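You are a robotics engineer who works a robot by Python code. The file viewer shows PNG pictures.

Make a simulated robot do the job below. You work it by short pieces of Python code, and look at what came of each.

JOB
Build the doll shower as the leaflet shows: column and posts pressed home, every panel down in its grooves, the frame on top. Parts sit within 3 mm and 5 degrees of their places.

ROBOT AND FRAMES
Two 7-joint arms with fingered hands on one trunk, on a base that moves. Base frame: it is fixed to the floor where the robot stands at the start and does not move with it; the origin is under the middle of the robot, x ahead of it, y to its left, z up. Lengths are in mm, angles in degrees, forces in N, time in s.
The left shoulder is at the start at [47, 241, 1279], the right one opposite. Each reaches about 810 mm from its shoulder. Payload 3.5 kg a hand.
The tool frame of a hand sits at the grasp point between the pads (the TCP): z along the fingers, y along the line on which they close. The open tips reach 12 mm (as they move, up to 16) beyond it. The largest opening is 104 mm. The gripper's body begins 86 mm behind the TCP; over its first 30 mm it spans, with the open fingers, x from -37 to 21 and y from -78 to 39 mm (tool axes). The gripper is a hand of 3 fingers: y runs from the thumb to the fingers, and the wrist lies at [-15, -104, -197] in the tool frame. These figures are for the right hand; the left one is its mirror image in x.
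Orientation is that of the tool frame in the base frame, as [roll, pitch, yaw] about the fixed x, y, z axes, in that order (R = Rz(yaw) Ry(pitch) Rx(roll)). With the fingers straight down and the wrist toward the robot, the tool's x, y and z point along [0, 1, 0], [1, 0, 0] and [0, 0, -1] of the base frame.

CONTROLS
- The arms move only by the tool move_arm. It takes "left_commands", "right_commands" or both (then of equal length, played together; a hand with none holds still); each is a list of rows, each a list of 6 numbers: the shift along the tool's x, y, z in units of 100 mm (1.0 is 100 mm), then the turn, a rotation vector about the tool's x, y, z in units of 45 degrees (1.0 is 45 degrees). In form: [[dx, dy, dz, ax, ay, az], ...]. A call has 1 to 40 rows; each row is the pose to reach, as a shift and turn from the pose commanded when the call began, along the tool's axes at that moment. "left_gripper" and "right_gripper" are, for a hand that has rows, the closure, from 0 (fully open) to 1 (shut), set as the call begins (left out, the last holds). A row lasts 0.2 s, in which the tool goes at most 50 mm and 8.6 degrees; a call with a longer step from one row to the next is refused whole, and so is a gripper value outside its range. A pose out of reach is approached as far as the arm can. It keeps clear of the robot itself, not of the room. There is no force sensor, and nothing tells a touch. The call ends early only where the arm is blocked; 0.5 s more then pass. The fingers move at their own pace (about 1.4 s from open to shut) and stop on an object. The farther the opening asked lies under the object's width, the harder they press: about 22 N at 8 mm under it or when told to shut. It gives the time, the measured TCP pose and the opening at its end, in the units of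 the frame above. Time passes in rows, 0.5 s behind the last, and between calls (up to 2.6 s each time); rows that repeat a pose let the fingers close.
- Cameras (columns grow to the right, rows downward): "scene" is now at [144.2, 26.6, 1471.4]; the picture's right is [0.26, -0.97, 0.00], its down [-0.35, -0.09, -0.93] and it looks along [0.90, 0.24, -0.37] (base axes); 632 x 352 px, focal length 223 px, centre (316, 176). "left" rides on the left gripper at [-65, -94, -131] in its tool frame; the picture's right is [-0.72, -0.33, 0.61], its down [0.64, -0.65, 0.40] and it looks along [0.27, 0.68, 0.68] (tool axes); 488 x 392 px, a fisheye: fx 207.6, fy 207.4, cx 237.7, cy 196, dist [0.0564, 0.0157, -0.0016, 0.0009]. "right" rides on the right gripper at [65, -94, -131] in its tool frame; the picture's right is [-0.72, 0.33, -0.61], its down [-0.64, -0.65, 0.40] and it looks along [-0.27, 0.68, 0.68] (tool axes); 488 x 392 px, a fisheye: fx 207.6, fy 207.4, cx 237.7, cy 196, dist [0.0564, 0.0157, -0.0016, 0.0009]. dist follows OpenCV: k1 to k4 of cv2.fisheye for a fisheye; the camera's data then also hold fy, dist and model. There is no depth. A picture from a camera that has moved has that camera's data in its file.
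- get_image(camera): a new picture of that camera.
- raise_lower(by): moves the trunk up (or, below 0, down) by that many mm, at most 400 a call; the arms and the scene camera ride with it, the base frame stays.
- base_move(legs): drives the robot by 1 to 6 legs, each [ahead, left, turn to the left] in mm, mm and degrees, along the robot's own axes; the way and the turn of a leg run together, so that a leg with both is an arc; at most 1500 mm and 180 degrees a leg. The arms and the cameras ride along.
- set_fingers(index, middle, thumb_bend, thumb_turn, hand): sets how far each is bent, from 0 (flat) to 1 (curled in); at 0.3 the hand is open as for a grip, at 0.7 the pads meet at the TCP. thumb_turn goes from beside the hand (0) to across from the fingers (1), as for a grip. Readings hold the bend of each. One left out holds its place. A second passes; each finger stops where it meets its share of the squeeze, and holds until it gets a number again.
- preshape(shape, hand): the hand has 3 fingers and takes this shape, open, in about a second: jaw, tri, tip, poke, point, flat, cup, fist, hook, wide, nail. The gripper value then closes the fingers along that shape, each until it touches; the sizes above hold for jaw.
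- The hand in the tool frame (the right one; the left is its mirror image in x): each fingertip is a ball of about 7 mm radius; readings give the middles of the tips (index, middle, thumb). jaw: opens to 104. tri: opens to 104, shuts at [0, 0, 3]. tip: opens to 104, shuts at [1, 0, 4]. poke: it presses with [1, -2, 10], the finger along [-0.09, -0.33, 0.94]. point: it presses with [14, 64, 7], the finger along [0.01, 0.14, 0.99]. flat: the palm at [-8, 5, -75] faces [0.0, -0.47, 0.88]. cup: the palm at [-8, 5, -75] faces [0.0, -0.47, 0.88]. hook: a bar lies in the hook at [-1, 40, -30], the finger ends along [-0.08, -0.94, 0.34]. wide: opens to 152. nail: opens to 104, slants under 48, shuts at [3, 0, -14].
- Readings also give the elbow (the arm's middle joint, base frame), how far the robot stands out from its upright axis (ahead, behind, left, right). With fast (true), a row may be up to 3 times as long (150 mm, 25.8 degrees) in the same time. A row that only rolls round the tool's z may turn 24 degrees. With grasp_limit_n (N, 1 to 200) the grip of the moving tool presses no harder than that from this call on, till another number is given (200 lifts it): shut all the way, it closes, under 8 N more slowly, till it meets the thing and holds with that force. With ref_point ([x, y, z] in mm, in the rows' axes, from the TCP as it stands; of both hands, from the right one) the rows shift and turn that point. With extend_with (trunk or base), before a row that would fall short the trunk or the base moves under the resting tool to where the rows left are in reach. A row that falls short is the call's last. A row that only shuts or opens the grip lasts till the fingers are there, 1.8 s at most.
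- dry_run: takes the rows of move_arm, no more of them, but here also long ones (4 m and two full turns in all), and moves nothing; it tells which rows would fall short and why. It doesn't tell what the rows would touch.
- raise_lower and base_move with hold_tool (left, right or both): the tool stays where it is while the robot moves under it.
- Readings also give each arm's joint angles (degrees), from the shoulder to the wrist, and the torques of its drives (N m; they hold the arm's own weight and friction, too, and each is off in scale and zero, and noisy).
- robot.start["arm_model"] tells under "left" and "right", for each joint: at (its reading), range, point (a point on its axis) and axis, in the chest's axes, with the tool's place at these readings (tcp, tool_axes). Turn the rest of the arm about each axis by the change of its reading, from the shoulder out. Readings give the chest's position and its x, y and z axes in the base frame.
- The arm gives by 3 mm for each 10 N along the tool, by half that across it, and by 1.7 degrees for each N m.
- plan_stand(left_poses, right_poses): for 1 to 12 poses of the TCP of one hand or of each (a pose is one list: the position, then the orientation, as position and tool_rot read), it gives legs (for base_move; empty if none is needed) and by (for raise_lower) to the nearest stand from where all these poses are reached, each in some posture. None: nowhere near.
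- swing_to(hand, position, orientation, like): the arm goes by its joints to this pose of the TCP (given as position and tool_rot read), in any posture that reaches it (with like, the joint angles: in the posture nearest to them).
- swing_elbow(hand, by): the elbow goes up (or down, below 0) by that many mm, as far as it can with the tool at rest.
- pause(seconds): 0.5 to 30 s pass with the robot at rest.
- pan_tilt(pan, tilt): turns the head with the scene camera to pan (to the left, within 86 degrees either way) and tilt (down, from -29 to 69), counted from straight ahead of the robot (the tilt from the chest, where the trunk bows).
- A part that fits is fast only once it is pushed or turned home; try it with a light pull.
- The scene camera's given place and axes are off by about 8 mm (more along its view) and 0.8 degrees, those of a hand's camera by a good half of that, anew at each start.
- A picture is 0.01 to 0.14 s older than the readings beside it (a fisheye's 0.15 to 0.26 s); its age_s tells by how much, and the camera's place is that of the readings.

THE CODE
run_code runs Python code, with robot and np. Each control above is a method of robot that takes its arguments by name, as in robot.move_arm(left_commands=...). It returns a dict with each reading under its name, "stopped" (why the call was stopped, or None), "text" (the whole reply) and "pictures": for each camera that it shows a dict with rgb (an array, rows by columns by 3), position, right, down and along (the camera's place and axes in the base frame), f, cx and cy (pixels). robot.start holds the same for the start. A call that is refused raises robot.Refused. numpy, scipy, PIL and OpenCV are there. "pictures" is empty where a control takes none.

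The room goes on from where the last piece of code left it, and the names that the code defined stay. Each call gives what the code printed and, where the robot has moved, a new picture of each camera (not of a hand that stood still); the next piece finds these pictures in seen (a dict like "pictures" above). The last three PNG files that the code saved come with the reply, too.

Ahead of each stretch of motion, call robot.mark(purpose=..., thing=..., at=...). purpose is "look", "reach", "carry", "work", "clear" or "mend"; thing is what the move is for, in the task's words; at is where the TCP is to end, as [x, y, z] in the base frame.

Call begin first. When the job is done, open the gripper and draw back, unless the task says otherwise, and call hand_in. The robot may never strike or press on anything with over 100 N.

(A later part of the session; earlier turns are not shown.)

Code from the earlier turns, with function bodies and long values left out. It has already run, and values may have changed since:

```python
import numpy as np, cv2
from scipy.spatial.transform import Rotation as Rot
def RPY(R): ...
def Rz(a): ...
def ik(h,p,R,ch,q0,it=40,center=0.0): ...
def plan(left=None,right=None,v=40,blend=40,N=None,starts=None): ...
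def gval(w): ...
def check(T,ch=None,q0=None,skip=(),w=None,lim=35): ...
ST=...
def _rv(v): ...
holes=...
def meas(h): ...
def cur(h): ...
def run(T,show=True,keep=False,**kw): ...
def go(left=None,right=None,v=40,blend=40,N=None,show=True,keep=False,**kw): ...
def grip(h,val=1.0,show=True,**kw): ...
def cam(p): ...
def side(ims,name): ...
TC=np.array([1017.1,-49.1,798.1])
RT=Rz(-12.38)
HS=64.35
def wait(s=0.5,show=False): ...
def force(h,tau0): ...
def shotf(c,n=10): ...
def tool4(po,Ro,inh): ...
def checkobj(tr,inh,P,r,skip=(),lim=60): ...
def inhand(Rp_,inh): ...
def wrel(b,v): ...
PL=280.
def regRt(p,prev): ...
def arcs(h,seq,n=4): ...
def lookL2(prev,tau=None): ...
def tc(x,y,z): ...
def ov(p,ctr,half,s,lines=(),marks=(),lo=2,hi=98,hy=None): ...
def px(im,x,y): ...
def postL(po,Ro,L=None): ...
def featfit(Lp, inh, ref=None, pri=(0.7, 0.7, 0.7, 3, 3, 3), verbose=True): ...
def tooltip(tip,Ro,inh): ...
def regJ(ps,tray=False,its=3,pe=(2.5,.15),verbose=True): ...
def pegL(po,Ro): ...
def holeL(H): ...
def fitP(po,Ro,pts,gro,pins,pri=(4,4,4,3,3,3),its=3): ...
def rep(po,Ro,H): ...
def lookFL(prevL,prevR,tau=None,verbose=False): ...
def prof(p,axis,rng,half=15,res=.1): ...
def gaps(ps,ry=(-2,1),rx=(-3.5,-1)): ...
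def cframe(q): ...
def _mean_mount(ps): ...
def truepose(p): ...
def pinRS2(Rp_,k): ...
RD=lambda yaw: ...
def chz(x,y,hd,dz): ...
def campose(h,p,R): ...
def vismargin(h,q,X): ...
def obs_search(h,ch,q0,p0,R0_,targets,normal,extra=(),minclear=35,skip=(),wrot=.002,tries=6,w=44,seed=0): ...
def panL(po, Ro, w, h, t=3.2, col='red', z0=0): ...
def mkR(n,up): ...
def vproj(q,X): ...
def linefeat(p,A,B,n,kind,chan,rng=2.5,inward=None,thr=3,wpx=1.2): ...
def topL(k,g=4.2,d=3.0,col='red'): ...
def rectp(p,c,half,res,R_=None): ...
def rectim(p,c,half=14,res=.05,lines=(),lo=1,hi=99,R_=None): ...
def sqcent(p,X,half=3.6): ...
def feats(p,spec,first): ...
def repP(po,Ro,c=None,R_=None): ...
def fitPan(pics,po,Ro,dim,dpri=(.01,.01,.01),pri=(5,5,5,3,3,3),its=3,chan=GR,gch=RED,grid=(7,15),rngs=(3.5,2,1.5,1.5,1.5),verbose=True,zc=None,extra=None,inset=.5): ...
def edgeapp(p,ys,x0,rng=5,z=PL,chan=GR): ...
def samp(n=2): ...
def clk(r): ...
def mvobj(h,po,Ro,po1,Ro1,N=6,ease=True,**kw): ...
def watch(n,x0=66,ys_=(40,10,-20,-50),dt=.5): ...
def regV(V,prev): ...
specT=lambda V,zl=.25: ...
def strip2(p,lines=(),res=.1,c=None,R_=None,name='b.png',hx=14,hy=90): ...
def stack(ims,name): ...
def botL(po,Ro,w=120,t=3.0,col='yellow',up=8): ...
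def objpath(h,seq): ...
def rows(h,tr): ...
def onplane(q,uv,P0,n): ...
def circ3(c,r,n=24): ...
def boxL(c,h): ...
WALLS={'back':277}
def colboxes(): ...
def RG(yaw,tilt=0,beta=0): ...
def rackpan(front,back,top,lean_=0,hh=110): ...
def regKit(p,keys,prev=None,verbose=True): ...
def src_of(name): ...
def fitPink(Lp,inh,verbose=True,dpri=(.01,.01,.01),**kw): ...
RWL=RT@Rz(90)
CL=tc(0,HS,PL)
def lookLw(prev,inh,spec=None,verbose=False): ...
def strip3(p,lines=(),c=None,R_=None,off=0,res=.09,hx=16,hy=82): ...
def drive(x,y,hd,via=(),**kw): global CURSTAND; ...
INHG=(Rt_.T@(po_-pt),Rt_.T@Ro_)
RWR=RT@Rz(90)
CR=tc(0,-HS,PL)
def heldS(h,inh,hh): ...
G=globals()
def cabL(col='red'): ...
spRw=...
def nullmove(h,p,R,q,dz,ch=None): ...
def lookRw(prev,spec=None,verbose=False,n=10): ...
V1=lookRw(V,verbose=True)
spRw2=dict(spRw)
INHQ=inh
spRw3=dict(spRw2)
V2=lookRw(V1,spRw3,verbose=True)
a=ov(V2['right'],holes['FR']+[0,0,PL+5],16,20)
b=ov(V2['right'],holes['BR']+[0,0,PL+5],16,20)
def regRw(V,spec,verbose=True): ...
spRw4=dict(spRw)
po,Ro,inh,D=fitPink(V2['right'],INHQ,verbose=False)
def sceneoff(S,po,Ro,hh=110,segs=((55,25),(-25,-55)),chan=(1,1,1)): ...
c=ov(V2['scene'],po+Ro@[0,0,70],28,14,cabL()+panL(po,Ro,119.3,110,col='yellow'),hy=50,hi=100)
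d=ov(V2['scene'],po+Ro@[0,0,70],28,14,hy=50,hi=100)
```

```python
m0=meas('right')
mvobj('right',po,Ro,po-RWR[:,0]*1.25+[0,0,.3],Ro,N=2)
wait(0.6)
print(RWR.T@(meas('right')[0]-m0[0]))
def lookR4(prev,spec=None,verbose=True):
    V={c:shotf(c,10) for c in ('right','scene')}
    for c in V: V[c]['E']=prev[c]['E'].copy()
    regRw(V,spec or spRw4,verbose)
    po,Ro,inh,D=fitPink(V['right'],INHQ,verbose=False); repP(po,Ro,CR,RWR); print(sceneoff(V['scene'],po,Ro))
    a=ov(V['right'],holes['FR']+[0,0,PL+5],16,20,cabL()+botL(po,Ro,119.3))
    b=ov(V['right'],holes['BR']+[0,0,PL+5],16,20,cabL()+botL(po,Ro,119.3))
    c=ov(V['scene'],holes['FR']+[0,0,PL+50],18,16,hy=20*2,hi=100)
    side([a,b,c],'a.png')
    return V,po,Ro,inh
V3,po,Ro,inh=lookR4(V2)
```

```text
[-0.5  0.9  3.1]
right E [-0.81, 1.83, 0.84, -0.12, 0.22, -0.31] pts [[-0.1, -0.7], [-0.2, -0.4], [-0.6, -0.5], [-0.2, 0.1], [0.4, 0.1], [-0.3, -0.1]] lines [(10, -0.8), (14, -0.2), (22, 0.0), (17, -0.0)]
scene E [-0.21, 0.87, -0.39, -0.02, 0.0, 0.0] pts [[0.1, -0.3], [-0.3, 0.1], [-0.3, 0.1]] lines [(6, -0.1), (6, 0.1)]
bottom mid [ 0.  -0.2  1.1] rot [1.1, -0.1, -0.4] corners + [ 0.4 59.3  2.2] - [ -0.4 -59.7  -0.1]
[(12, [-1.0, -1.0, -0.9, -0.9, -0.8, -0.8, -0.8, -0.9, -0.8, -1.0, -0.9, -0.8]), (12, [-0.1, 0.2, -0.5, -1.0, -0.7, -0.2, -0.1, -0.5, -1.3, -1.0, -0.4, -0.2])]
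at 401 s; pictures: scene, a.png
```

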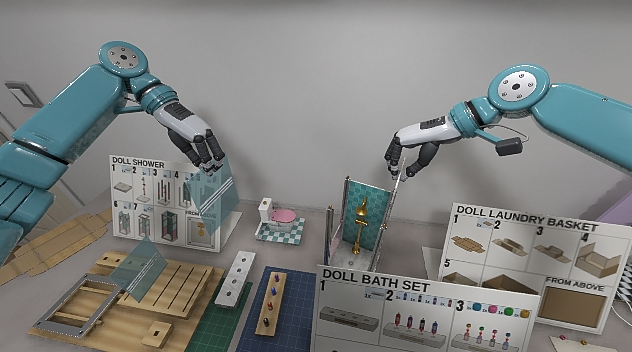

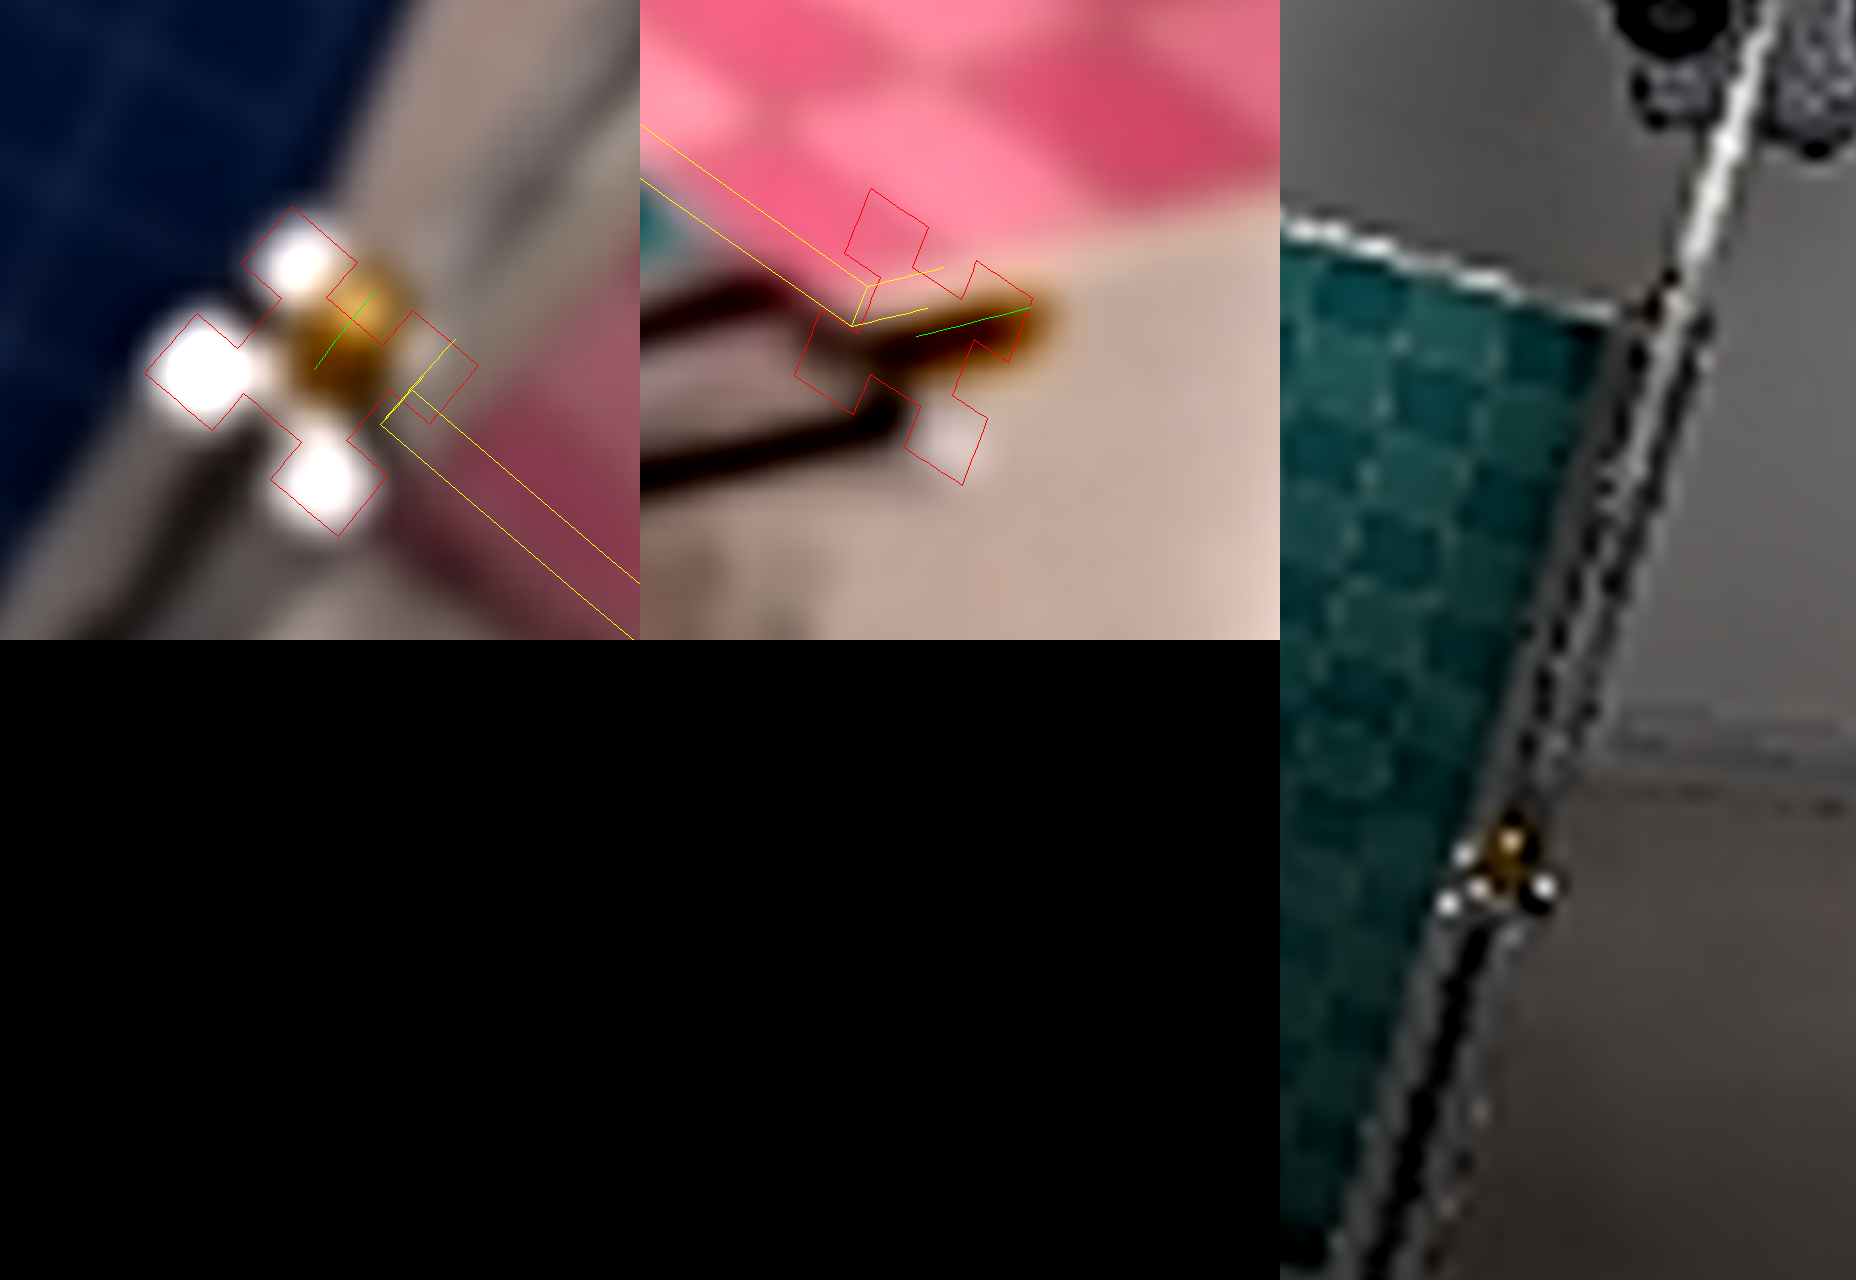

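```python
tauR=np.array(ST['right_joint torques']); m0=meas('right')
robot.mark(purpose='work',thing='pink panel (right side)',at=[round(float(a)) for a in cur('right')[0]-[0,0,8]])
mvobj('right',po,Ro,po-[0,0,8],Ro,N=4)
wait(0.6)
print(RWR.T@(meas('right')[0]-m0[0]),'F',force('right',tauR))
spRw5=dict(spRw4); spRw5['pins']=['FR']
V4,po,Ro,inh=lookR4(V3,spRw5); print(inh[0],INHQ[0],np.degrees(Rot.from_matrix(INHQ[1].T@inh[1]).as_rotvec()))
```

```text
[-0.4 -2.2 -9.2] F [-0.6 -1.1  0.7]
right E [-1.46, 0.74, 0.76, -0.07, 0.38, -0.17] pts [[-0.2, -0.3], [-0.7, -0.4], [-0.2, 0.1], [0.5, -0.2], [-0.3, 0.1]] lines [(10, -0.7), (14, -0.1), (22, 0.1), (17, -0.1)]
scene E [-0.3, 0.64, -0.59, -0.02, -0.0, 0.01] pts [[0.1, -0.1], [-0.1, -0.0], [-0.1, 0.1]] lines [(6, -0.2), (6, 0.1)]
bottom mid [ 0.7 -0.1 -6.6] rot [1.08, -0.48, -0.22] corners + [ 0.9 59.4 -5.4] - [  0.5 -59.6  -7.7]
[(12, [-0.4, -0.4, -0.3, -0.4, -0.4, -0.4, -0.4, -0.3, -0.0, -0.4, -0.6, -0.2]), (12, [-0.2, 0.0, 0.0, -0.2, -0.2, -0.1, 0.1, 0.4, 0.4, -0.1, -0.2, -0.0])]
[ -5.3 -12.8 101.3] [ -5.2 -13.4 101.1] [-0.  -0.3  0.1]
at 403 s; pictures: scene, right, a.png
```

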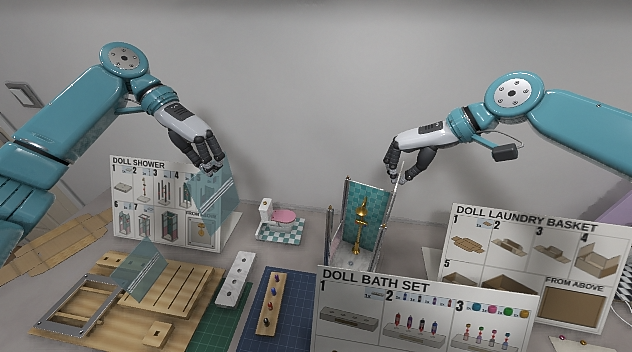

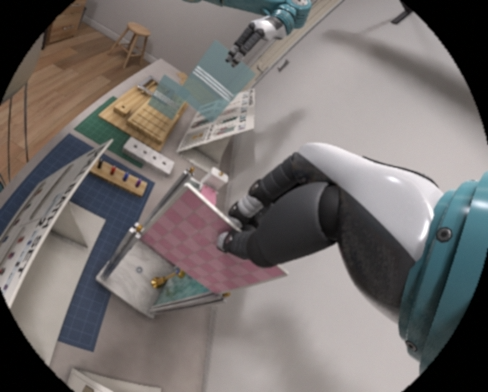

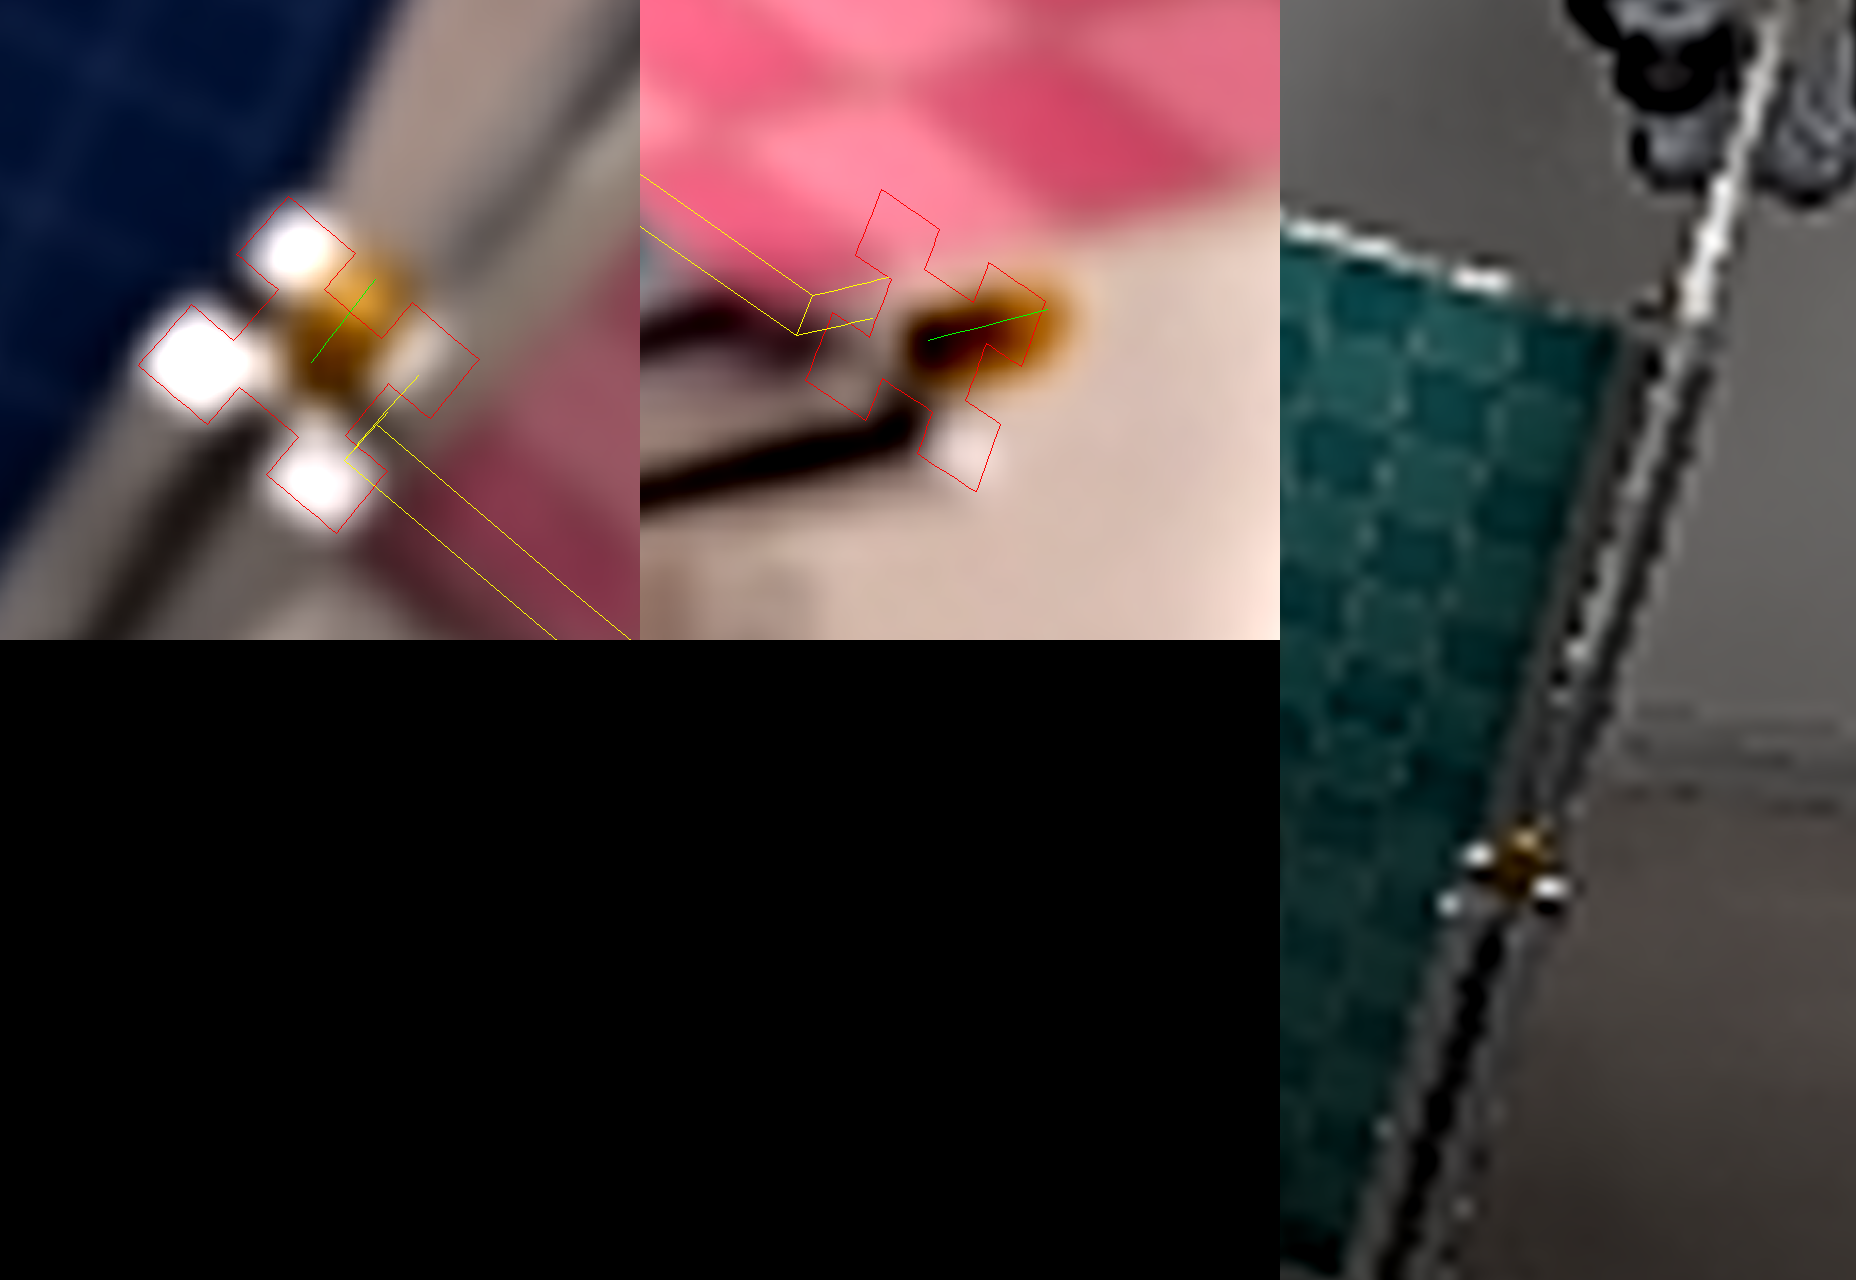

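```python
robot.mark(purpose='work',thing='pink panel (right side)',at=[round(float(a)) for a in cur('right')[0]-[0,0,140]])
c0=CR+RWR@[0.3,0,0]
seq=[(po,Ro,0),(c0+[0,0,-16],RWR@_rv(np.radians([.5,-.2,-.1])),2),(c0+[0,0,-36],RWR,2),(c0+[0,0,-135],RWR,6),(c0+[0,0,-145],RWR,1)]
run({'right':objpath('right',seq)},keep=True)
wait(0.5); print('F',force('right',tauR))
S=shotf('scene',6); S['E']=V4['scene']['E'].copy(); Rp_=shotf('right',8); Rp_['E']=V4['right']['E'].copy()
po5,Ro5=inhand(Rp_,INHQ); repP(po5,Ro5,CR,RWR)
a=ov(S,tc(0,-HS,220),60,8,panL(po5,Ro5,119.3,110,col='yellow'),hi=100)
b=ov(Rp_,tc(0,-HS,200),80,6,panL(po5,Ro5,119.3,110,col='yellow'))
side([a,b],'a.png')
T={'right':[tool4(CR+[0,0,z],RWR,INHQ) for z in np.linspace(-145,-283,10)]}
_=check(T,lim=60,w={'right':3})
```

```text
right meas-cmd [-0.2  0.7 -1.8] [0.14, 0.27, -0.27]
t 405.4 base [467.7, -31.7, 0.1] chest [488.5, -28.2, 1316.3] trunk [-411.0, 343.0]
  left [923.1, 293.3, 1192.0] [172.2, 0.2, -9.6] w 0.1 q [72.4, 52.4, -41.7, 73.5, 114.5, -107.2, -71.0] el [700.7, 436.0, 1266.0]
  right [997.4, -104.3, 1035.6] [173.5, -0.7, 168.6] w 0.0 q [78.9, 32.0, -84.9, 76.2, 109.5, -51.2, -46.6] el [772.7, -405.6, 1254.6]
F [-3.6 -4.2  2.6]
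bottom mid [  -1.     1.1 -145.7] rot [0.35, 0.27, -0.4] corners + [  -0.6   60.6 -145.4] - [  -1.4  -58.4 -146.1]
right rows 10 ikerr 0.0 limit margin (47, 2) q [64.0, 24.0, -83.0, 58.0, 112.0, -45.0, -67.0] elbow [ 761.3 -363.5 1177.9] {'leafBath': (25, 'forearm', 9), 'pBR': (20, 'palm', 9), 'pFR': (29, 'palm', 3), 'wback': (29, 'palm', 9), 'coltube': (35, 'finger', 9), 'colhead': (11, 'finger', 4), 'colarm': (24, 'finger', 3), 'mixer': (17, 'finger', 9)}
at 406 s; pictures: scene, right, a.png
```

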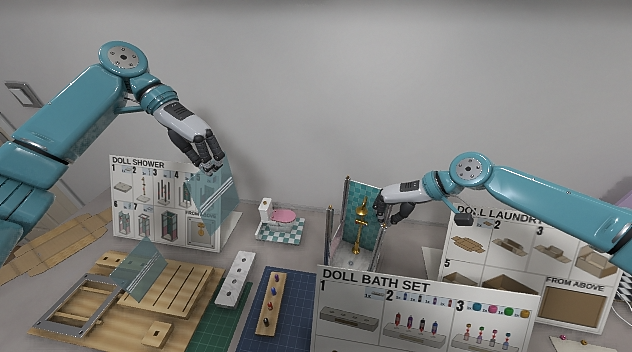

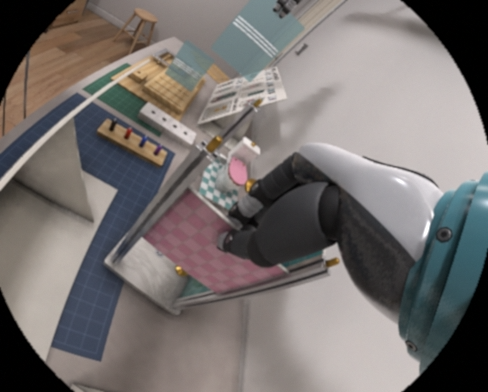

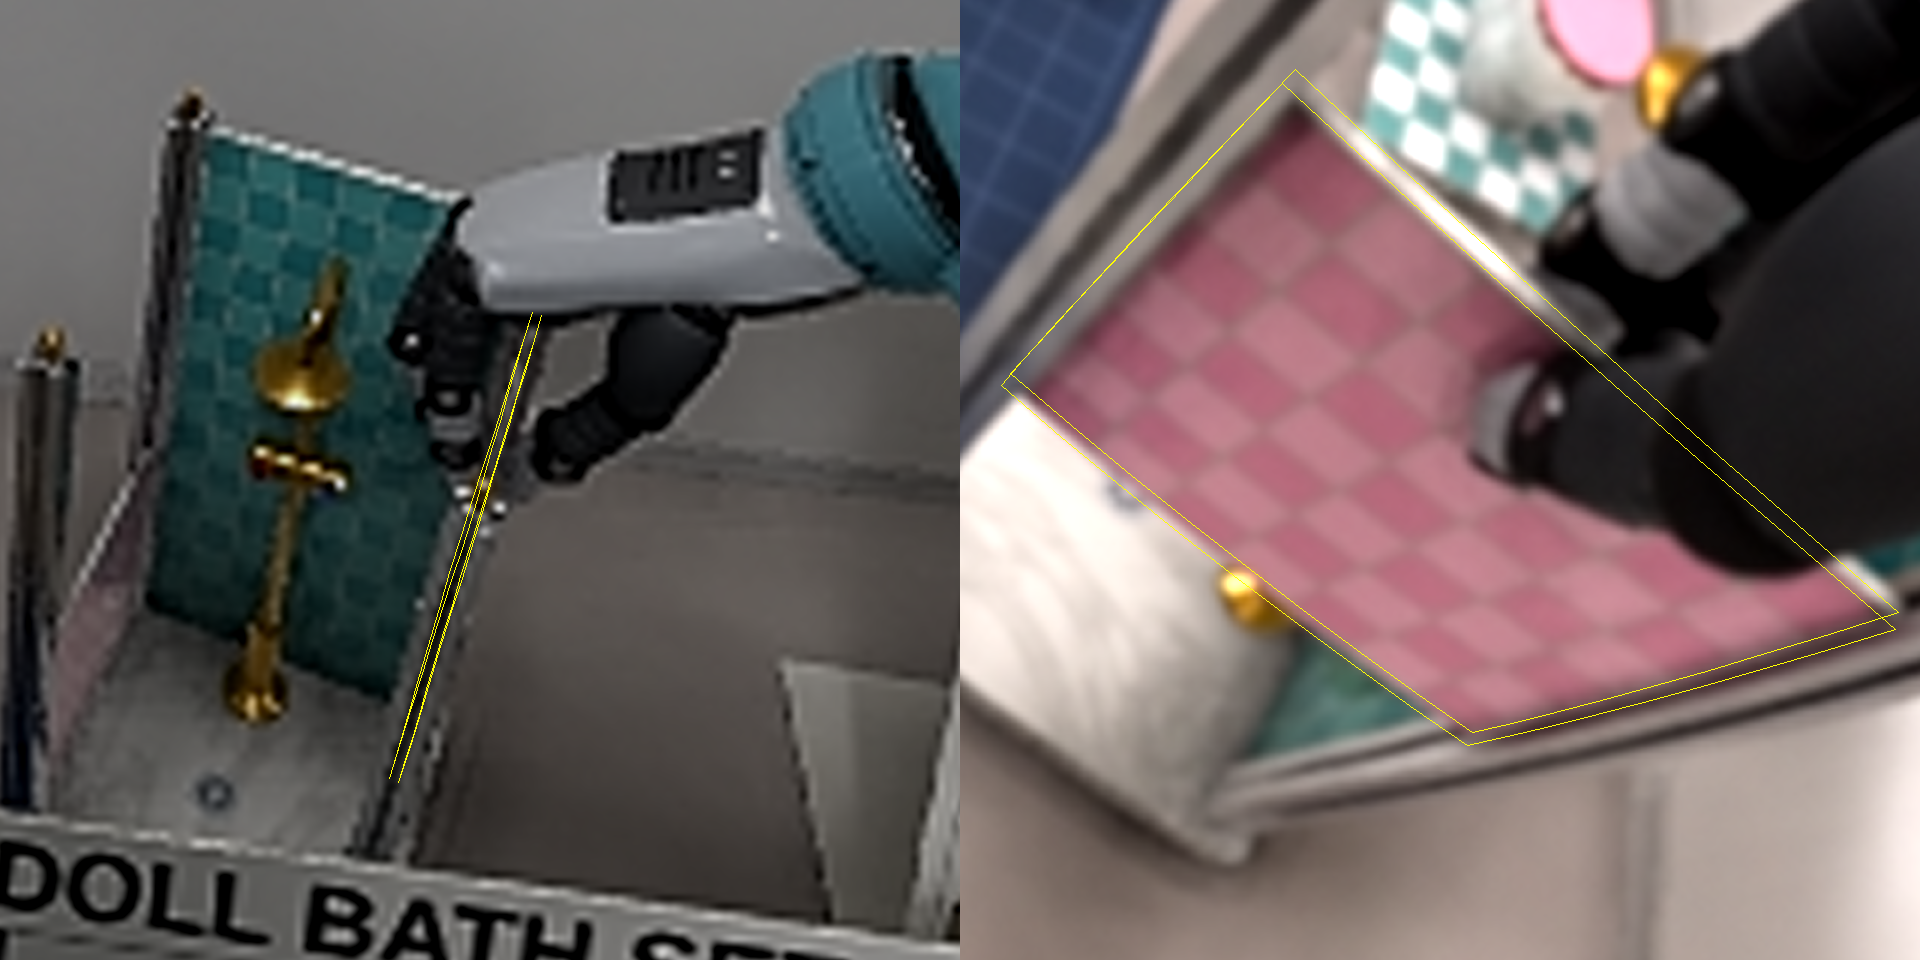

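```python
p,R=cur('right')
robot.mark(purpose='work',thing='pink panel (right side)',at=[round(float(a)) for a in p-[0,0,135]])
go(right=[(p+[0,0,-126],R)],N=8,keep=True)
wait(0.5); tauR=np.array(ST['right_joint torques'])
Rp_=shotf('right',8); Rp_['E']=V4['right']['E'].copy(); S=shotf('scene',6); S['E']=V4['scene']['E'].copy()
regJ([(Rp_,{'gro':[('FR',(0,-1),15,200,14),('BR',(0,-1),15,200,14)],'edges':{'R':(-60,60)}})])
po6,Ro6,inh,D=fitPink(Rp_,INHQ); repP(po6,Ro6,CR,RWR); print(inh[0])
a=ov(S,tc(0,-HS-80,250),90,5,hi=100)
b=ov(Rp_,tc(0,-HS,60),80,6,panL(po6,Ro6,119.3,110,col='yellow')+[([tc(-60,-HS-1.5,0),tc(60,-HS-1.5,0)],'red')])
side([a,b],'a.png')
```

```text
right meas-cmd [ 0.5  0.7 -1.2] [0.14, 0.27, -0.27]
t 407.9 base [467.7, -31.7, 0.1] chest [488.7, -27.3, 1315.5] trunk [-411.0, 343.0]
  left [923.1, 293.1, 1192.1] [172.2, 0.2, -9.6] w 0.1 q [72.5, 52.4, -41.7, 73.5, 114.5, -107.3, -70.8] el [704.1, 440.3, 1264.5]
  right [998.1, -104.3, 910.2] [173.5, -0.7, 168.6] w 0.0 q [65.4, 24.7, -83.5, 60.4, 110.6, -45.8, -63.0] el [762.2, -368.9, 1183.6]
right E [0.39, 1.74, 0.56, -0.03, -0.01, -0.03] pts [] lines [(14, -0.1), (12, 0.1), (12, -0.0)]
rB14:0.0 rL14:-0.1 rR14:-0.2 rT5:0.0 rv8:0.2 rv12:-0.1 rv12:0.1 rh4:0.0 rh8:-0.3 rh6:0.1 rh7:-0.3 rh5:0.3 rh5:-0.3 
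x [0.68, -0.17, -0.5, -0.64, -0.51, 0.24, -0.0, -0.0, -0.0] sd [0.56, 0.24, 0.75, 0.21, 0.22, 0.3, 0.01, 0.01, 0.01]
bottom mid [   1.1   -0.  -272.2] rot [0.08, -0.09, -0.08] corners + [   1.2   59.5 -272.1] - [   1.   -59.5 -272.3]
[ -6.5 -12.  101.7]
at 408 s; pictures: scene, right, a.png
```

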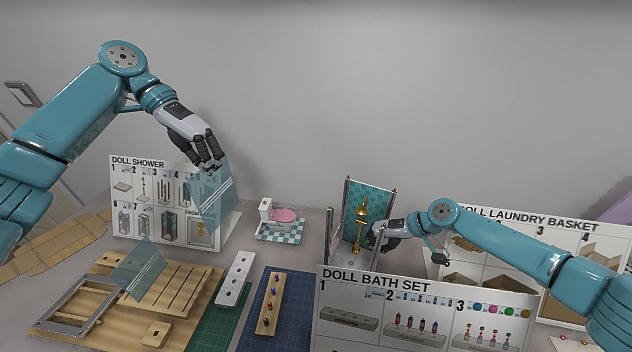

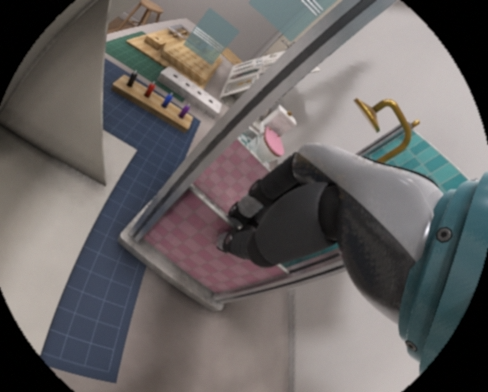

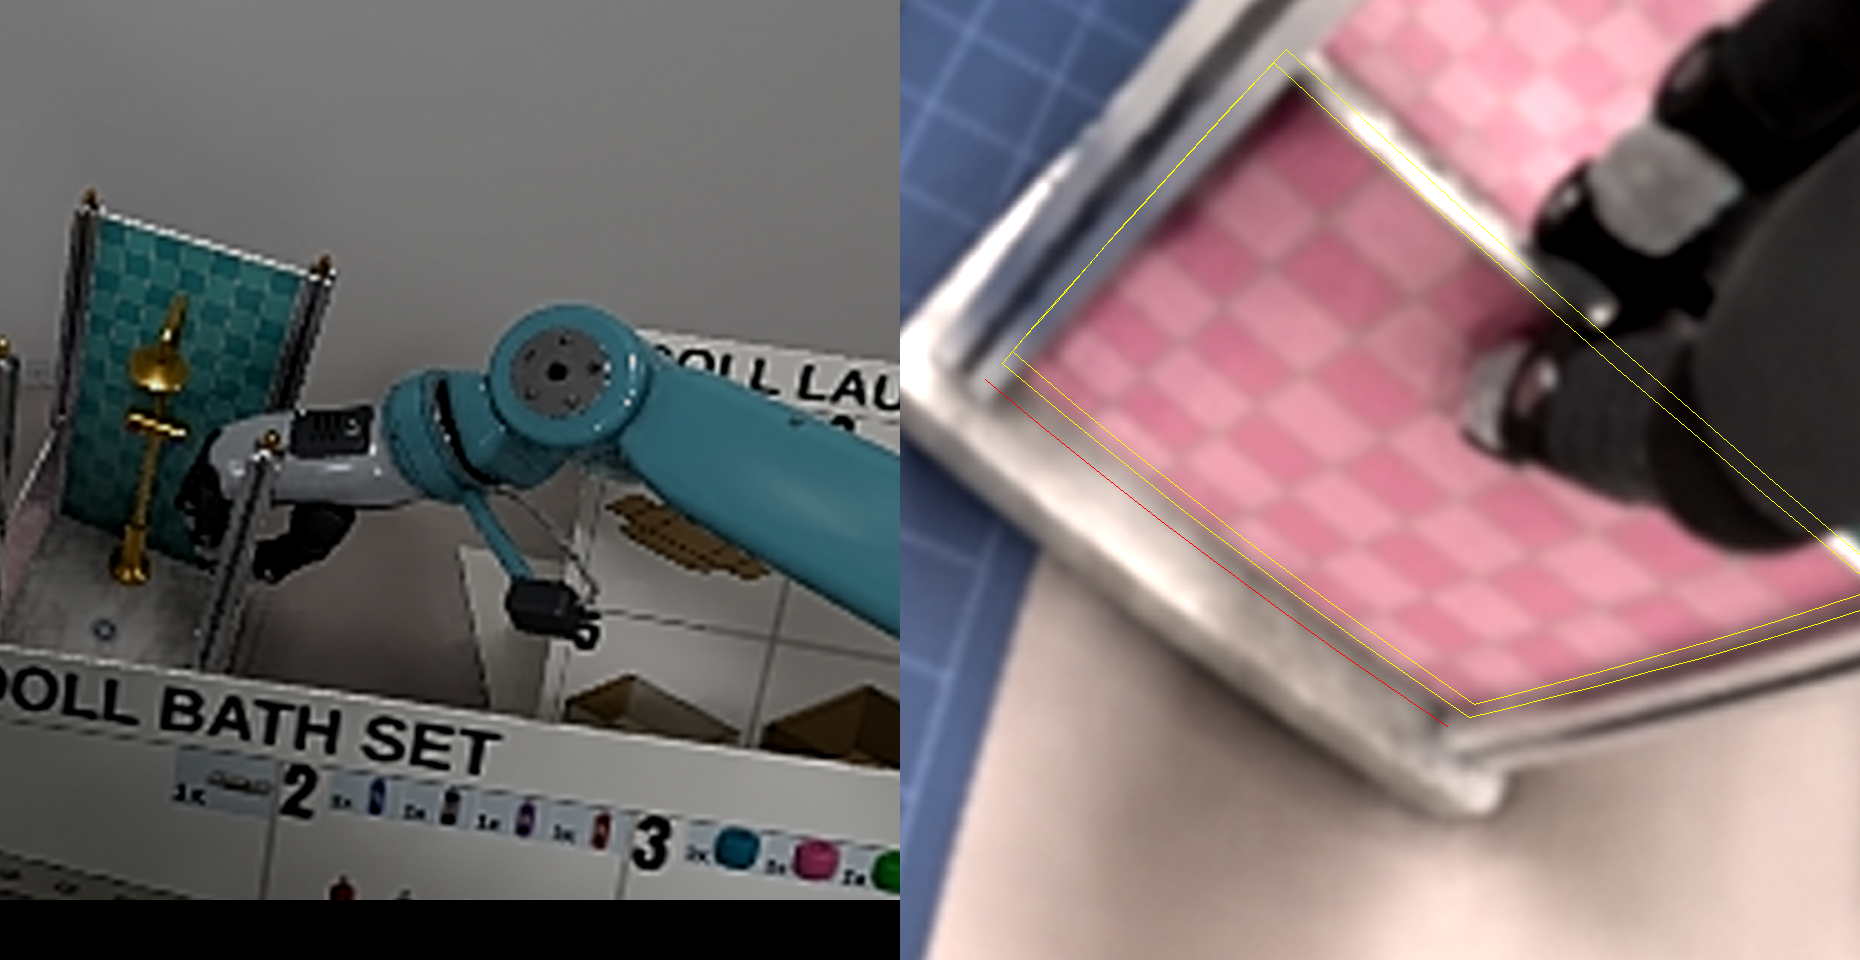

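```python
INHQ=inh; m0=meas('right'); p,R=cur('right')
go(right=[(p+[0,0,-10.5],R)],N=3,keep=True)
wait(0.5); print('dz',meas('right')[0]-m0[0],'F',force('right',tauR))
Rp2=shotf('right',8); Rp2['E']=Rp_['E'].copy()
regJ([(Rp2,{'gro':[('FR',(0,-1),15,200,14),('BR',(0,-1),15,200,14)],'edges':{'R':(-60,60)}})])
po7,Ro7,inh,D=fitPink(Rp2,INHQ); repP(po7,Ro7,CR,RWR); print(inh[0])
a=ov(Rp2,tc(0,-HS,50),80,6)
b=ov(Rp2,tc(0,-HS,50),80,6,panL(po7,Ro7,119.3,110,col='yellow')+[([tc(-60,-HS-1.5,0),tc(60,-HS-1.5,0)],'red')])
side([a,b],'a.png')
```

```text
right meas-cmd [-1.1 -0.3  0.3] [0.14, 0.27, -0.27]
t 409.5 base [467.7, -31.7, 0.1] chest [488.5, -27.6, 1316.6] trunk [-411.0, 343.0]
  left [923.0, 293.1, 1192.0] [172.2, 0.2, -9.6] w 0.1 q [72.3, 52.4, -41.7, 73.5, 114.5, -107.2, -71.0] el [700.4, 436.8, 1264.2]
  right [996.5, -105.3, 901.2] [173.5, -0.7, 168.6] w 0.0 q [65.2, 23.7, -84.9, 58.1, 112.9, -44.9, -65.6] el [765.2, -362.0, 1182.9]
dz [-1.7 -1.1 -8.9] F [-0.3  0.5 -2.9]
right E [-0.61, 1.13, 0.93, -0.0, -0.05, -0.02] pts [] lines [(14, -0.1), (12, 0.1), (12, -0.0)]
rB14:0.2 rL13:-0.3 rR14:-0.1 rT5:0.0 rv7:0.1 rv11:-0.1 rv11:0.2 rh4:-0.3 rh6:-0.2 rh6:0.3 rh6:-0.2 rh5:0.3 rh5:-0.3 
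x [-0.2, 0.11, 0.63, 0.05, -0.07, 0.28, 0.0, -0.0, 0.0] sd [0.55, 0.23, 0.74, 0.22, 0.22, 0.3, 0.01, 0.01, 0.01]
bottom mid [   0.9   -0.4 -280.1] rot [0.01, -0.15, 0.24] corners + [   0.6   59.1 -280.1] - [   1.1  -59.9 -280.1]
[ -6.3 -12.  101.1]
at 410 s; pictures: scene, right, a.png
```

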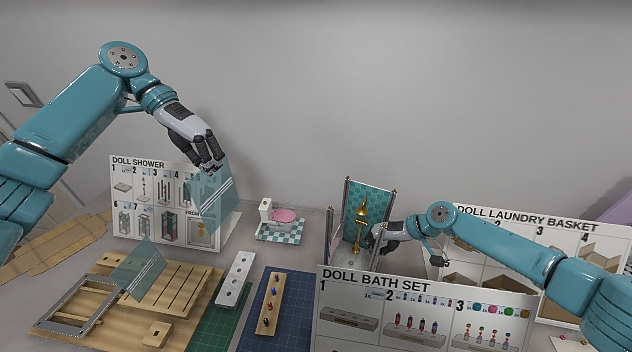

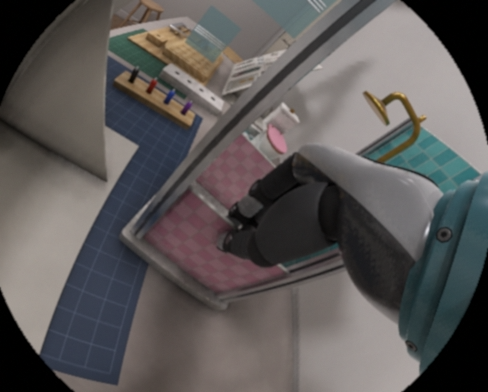

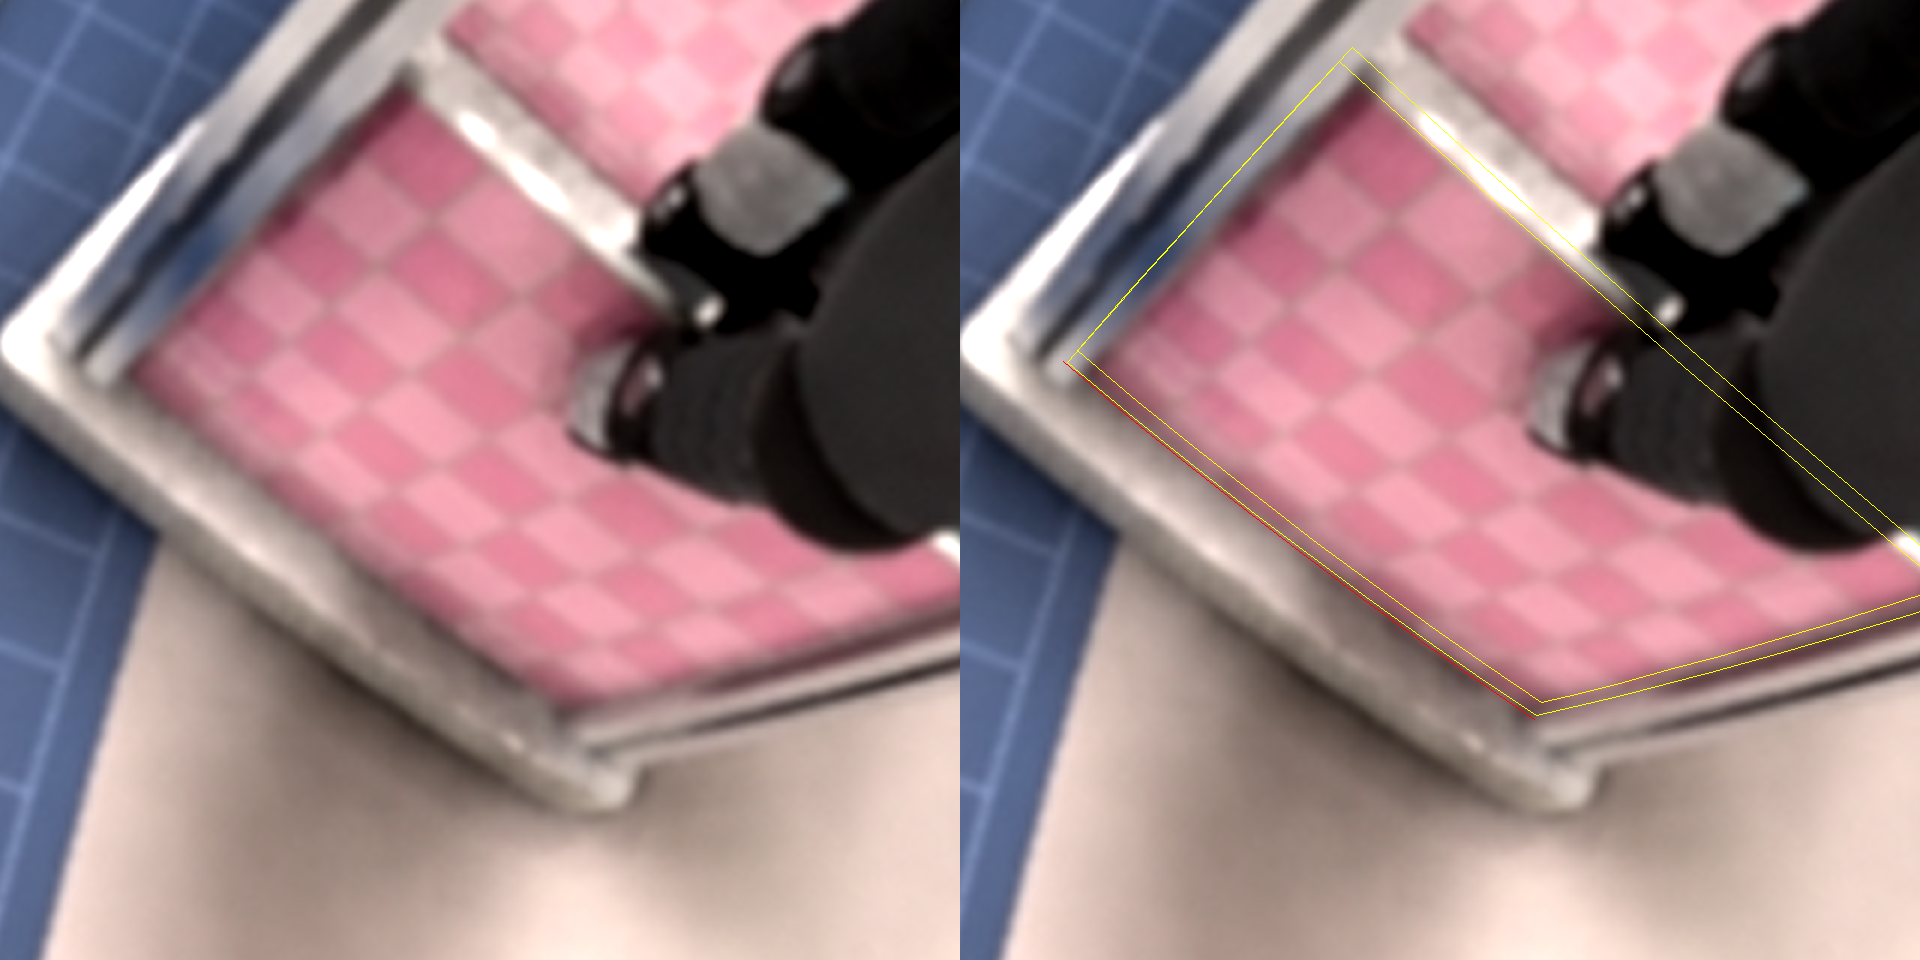

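```python
WALLS['right']=110; colboxes()
seenp=set()
for n,v in list(G.items()):
    if isinstance(v,dict):
        for p in [v]+[x for x in v.values() if isinstance(x,dict)]:
            if 'pivot' in p and p.get('cam')=='scene':
                k=(p['stand'],tuple(np.round(p['pivot'][:2]).tolist()),round(float(np.degrees(np.arctan2(p['along'][1],p['along'][0])))),tuple(np.round(RT.T@(cam(p)['position']-TC)/5)*5))
                seenp.add(k)
for k in sorted(seenp): print(k)
off=cam(S)['position']-[*ST['robot x, y, heading'][:2],0]; print(off)
for hd in (-14,-20,-25,-30):
    x=457; o=Rz(hd)@off; y=(64.35-(x+o[0]-TC[0])*RT[0,1])/RT[1,1]+TC[1]-o[1]; print(hd,x,y)
    for dz in (40,110):
        ch=chz(x,y,hd,dz)
        T={'left':[tool4(CL+[0,0,z],RWL,INHG) for z in np.linspace(40,-170,8)]}
        q,e,pts=ik('left',*T['left'][0],ch,np.array(ST['left_joint angles'])); print('   ',dz,np.round(q),end=' ')
        check(T,ch=ch,q0={'left':q},w={'left':3},lim=25)
```

```text
(1, (119, 455), 12, (np.float64(-860.0), np.float64(320.0), np.float64(640.0)))
(2, (284, 451), 12, (np.float64(-720.0), np.float64(355.0), np.float64(745.0)))
(3, (466, 42), 13, (np.float64(-445.0), np.float64(0.0), np.float64(745.0)))
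(3, (469.0, 45.0), 13, (np.float64(-445.0), np.float64(0.0), np.float64(745.0)))
(4, (423.0, 587.0), 12, (np.float64(-620.0), np.float64(520.0), np.float64(745.0)))
(5, (461.0, 48.0), 11, (np.float64(-450.0), np.float64(5.0), np.float64(745.0)))
(6, (417.0, 639.0), 12, (np.float64(-640.0), np.float64(575.0), np.float64(745.0)))
(7, (467.0, 42.0), 12, (np.float64(-445.0), np.float64(0.0), np.float64(740.0)))
(8, (428.0, 660.0), 12, (np.float64(-620.0), np.float64(590.0), np.float64(660.0)))
(9, (469.0, 3.0), 12, (np.float64(-430.0), np.float64(-35.0), np.float64(715.0)))
(9, (469.0, 3.0), 12, (np.float64(-420.0), np.float64(-30.0), np.float64(660.0)))
(9, (469.0, 3.0), 12, (np.float64(-410.0), np.float64(-30.0), np.float64(615.0)))
(10, (423.0, 589.0), 12, (np.float64(-615.0), np.float64(520.0), np.float64(715.0)))
(10, (423.0, 590.0), 12, (np.float64(-615.0), np.float64(520.0), np.float64(715.0)))
(11, (472.0, -55.0), 12, (np.float64(-415.0), np.float64(-90.0), np.float64(715.0)))
(11, (472.0, -54.0), 12, (np.float64(-420.0), np.float64(-90.0), np.float64(730.0)))
(11, (472.0, -54.0), 12, (np.float64(-395.0), np.float64(-85.0), np.float64(615.0)))
(12, (419.0, 556.0), 12, (np.float64(-615.0), np.float64(490.0), np.float64(730.0)))
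(13, (463.0, 27.0), 12, (np.float64(-445.0), np.float64(-15.0), np.float64(730.0)))
(13, (463.0, 27.0), 12, (np.float64(-440.0), np.float64(-15.0), np.float64(730.0)))
(13, (463.0, 27.0), 12, (np.float64(-430.0), np.float64(-10.0), np.float64(680.0)))
(14, (431.0, 442.0), 12, (np.float64(-565.0), np.float64(380.0), np.float64(680.0)))
(15, (450.0, 121.0), -17, (np.float64(-465.0), np.float64(10.0), np.float64(680.0)))
(16, (432.0, 371.0), 12, (np.float64(-545.0), np.float64(315.0), np.float64(675.0)))
(16, (432.0, 371.0), 12, (np.float64(-545.0), np.float64(315.0), np.float64(680.0)))
(17, (468.0, -32.0), 12, (np.float64(-415.0), np.float64(-65.0), np.float64(675.0)))
(17, (468.0, -32.0), 12, (np.float64(-415.0), np.float64(-65.0), np.float64(680.0)))
[ 131.9   25.5 1475.4]
-14 457 135.34567166994526
    40 [104.  -4. -50.  11.  96. -92. -69.] left rows 8 ikerr 6.8 limit margin (1, 4) q [85.0, -7.0, -64.0, 3.0, 108.0, -79.0, -87.0] elbow [ 823.5  225.7 1292. ] {}
    110 [ 95.  -4. -50.  11.  95. -88. -74.] left rows 8 ikerr 11.6 limit margin (8, 4) q [76.0, -3.0, -77.0, 12.0, 120.0, -69.0, -89.0] elbow [ 814.   250.6 1317.1] {}
-20 457 149.70474203253053
    40 [ 96.  10. -49.  37.  95. -91. -54.] left rows 8 ikerr 0.0 limit margin (24, 6) q [72.0, 14.0, -52.0, 46.0, 93.0, -75.0, -64.0] elbow [ 860.9  312.3 1230.3] {}
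    110 [ 86.  10. -49.  38.  93. -87. -58.] left rows 8 ikerr 0.0 limit margin (20, 4) q [71.0, 4.0, -50.0, 22.0, 92.0, -72.0, -82.0] elbow [ 837.1  267.9 1299.9] {}
-25 457 161.7776394787218
    40 [ 92.  18. -48.  48.  95. -91. -47.] left rows 8 ikerr 0.0 limit margin (24, 6) q [69.0, 21.0, -51.0, 56.0, 92.0, -74.0, -58.0] elbow [ 877.4  329.9 1218.3] {}
    110 [ 83.  18. -48.  50.  93. -86. -52.] left rows 8 ikerr 0.0 limit margin (29, 6) q [65.0, 15.0, -49.0, 40.0, 91.0, -71.0, -71.0] elbow [ 855.4  304.1 1272.7] {}
-30 457 173.84983819037177
    40 [ 90.  25. -47.  57.  95. -90. -42.] left rows 8 ikerr 0.0 limit margin (25, 6) q [66.0, 28.0, -49.0, 63.0, 91.0, -73.0, -54.0] elbow [ 892.8  343.7 1210.3] {}
    110 [ 80.  26. -46.  58.  93. -85. -47.] left rows 8 ikerr 0.0 limit margin (30, 6) q [61.0, 23.0, -48.0, 50.0, 90.0, -69.0, -65.0] elbow [ 871.1  324.9 1259.9] {}
at 410 s; pictures: none, as the robot has not moved
```

```python
STL=(455,167,-27)
p,R=cur('right'); b=ST['robot x, y, heading']
wR=[(p+[0,0,48],R),(p+RT@[3,-55,95],R),(p+RT@[0,-85,215],R),(wrel(b,(440,-200,1200)),RG(178,8))]
pg,Rg=tool4(CL+RWL@[22,0,42],RWL,INHG); relp=Rz(-STL[2])@(pg-[STL[0],STL[1],0]); relR=Rz(-STL[2])@Rg; print(relp,RPY(relR))
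pl,Rl=cur('left')
wL=[(pl+[25,-25,70],Rl),(wrel(b,relp),Rz(b[2])@relR)]
T=plan(left=wL,right=wR,v=32,blend=50)
_=check(T,w={'right':16,'left':3},lim=40,skip=('wright',))
checkobj(T['left'],INHG,[(0,y,z) for y in (-60,0,60) for z in (0,80)],2)
print([np.round(RT.T@(x[0]-TC)).tolist() for x in T['right'][:9]])
```

```text
[ 579.2  149.8 1278.8] [172.1  -0.   12.9]
left rows 14 ikerr 0.0 limit margin (11, 6) q [106.0, 29.0, -85.0, 53.0, 127.0, -77.0, -51.0] elbow [ 777.4  336.  1381.6] {}
right rows 14 ikerr 0.0 limit margin (39, 5) q [92.0, 59.0, -76.0, 98.0, 125.0, -73.0, -50.0] elbow [ 689.6 -510.8 1318.9] {'leafBath': (29, 'cam', 1), 'pBR': (20, 'palm', 1), 'pFR': (29, 'palm', 0), 'wback': (28, 'palm', 0), 'coltube': (34, 'finger', 0), 'colhead': (17, 'palm', 1), 'colarm': (34, 'palm', 1), 'mixer': (15, 'finger', 0)}
arm-arm 309
object {}
[[-6.0, -63.0, 109.0], [-6.0, -63.0, 128.0], [-5.0, -71.0, 154.0], [-4.0, -93.0, 176.0], [-3.0, -114.0, 198.0], [-3.0, -125.0, 226.0], [-4.0, -133.0, 256.0], [-5.0, -141.0, 287.0], [-8.0, -150.0, 316.0]]
at 410 s; pictures: none, as the robot has not moved
```

```python
robot.mark(purpose='clear',thing='pink panel (right side)',at=[round(float(a)) for a in wR[-1][0]])
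grip('right',gval(13),show=False)
print(ST['right_gripper_width'],ST['right_fingertips'])
run(T)
```

```text
12.9 [[5.6, 13.5, 4.1], [-10.8, 15.1, 4.6], [0.7, -12.6, 2.8]]
    left meas-cmd [-0.6  0.2  0.3] [0.09, 0.04, -0.12]
    right meas-cmd [0.1 0.3 0.8] [0.1, 0.1, 0.2]
t 414.5 base [467.7, -31.7, 0.1] chest [488.1, -28.9, 1316.8] trunk [-411.0, 343.0]
  left [1046.1, 119.3, 1279.1] [172.2, 0.0, 12.9] w 0.1 q [94.7, 26.1, -56.7, 53.9, 104.3, -87.9, -45.8] el [789.9, 322.8, 1340.3]
  right [908.1, -230.6, 1200.8] [171.9, -0.1, 178.2] w 13.5 q [91.0, 58.2, -74.9, 97.4, 124.5, -73.2, -50.1] el [689.2, -512.5, 1314.7]
at 415 s; pictures: scene, right, left
```

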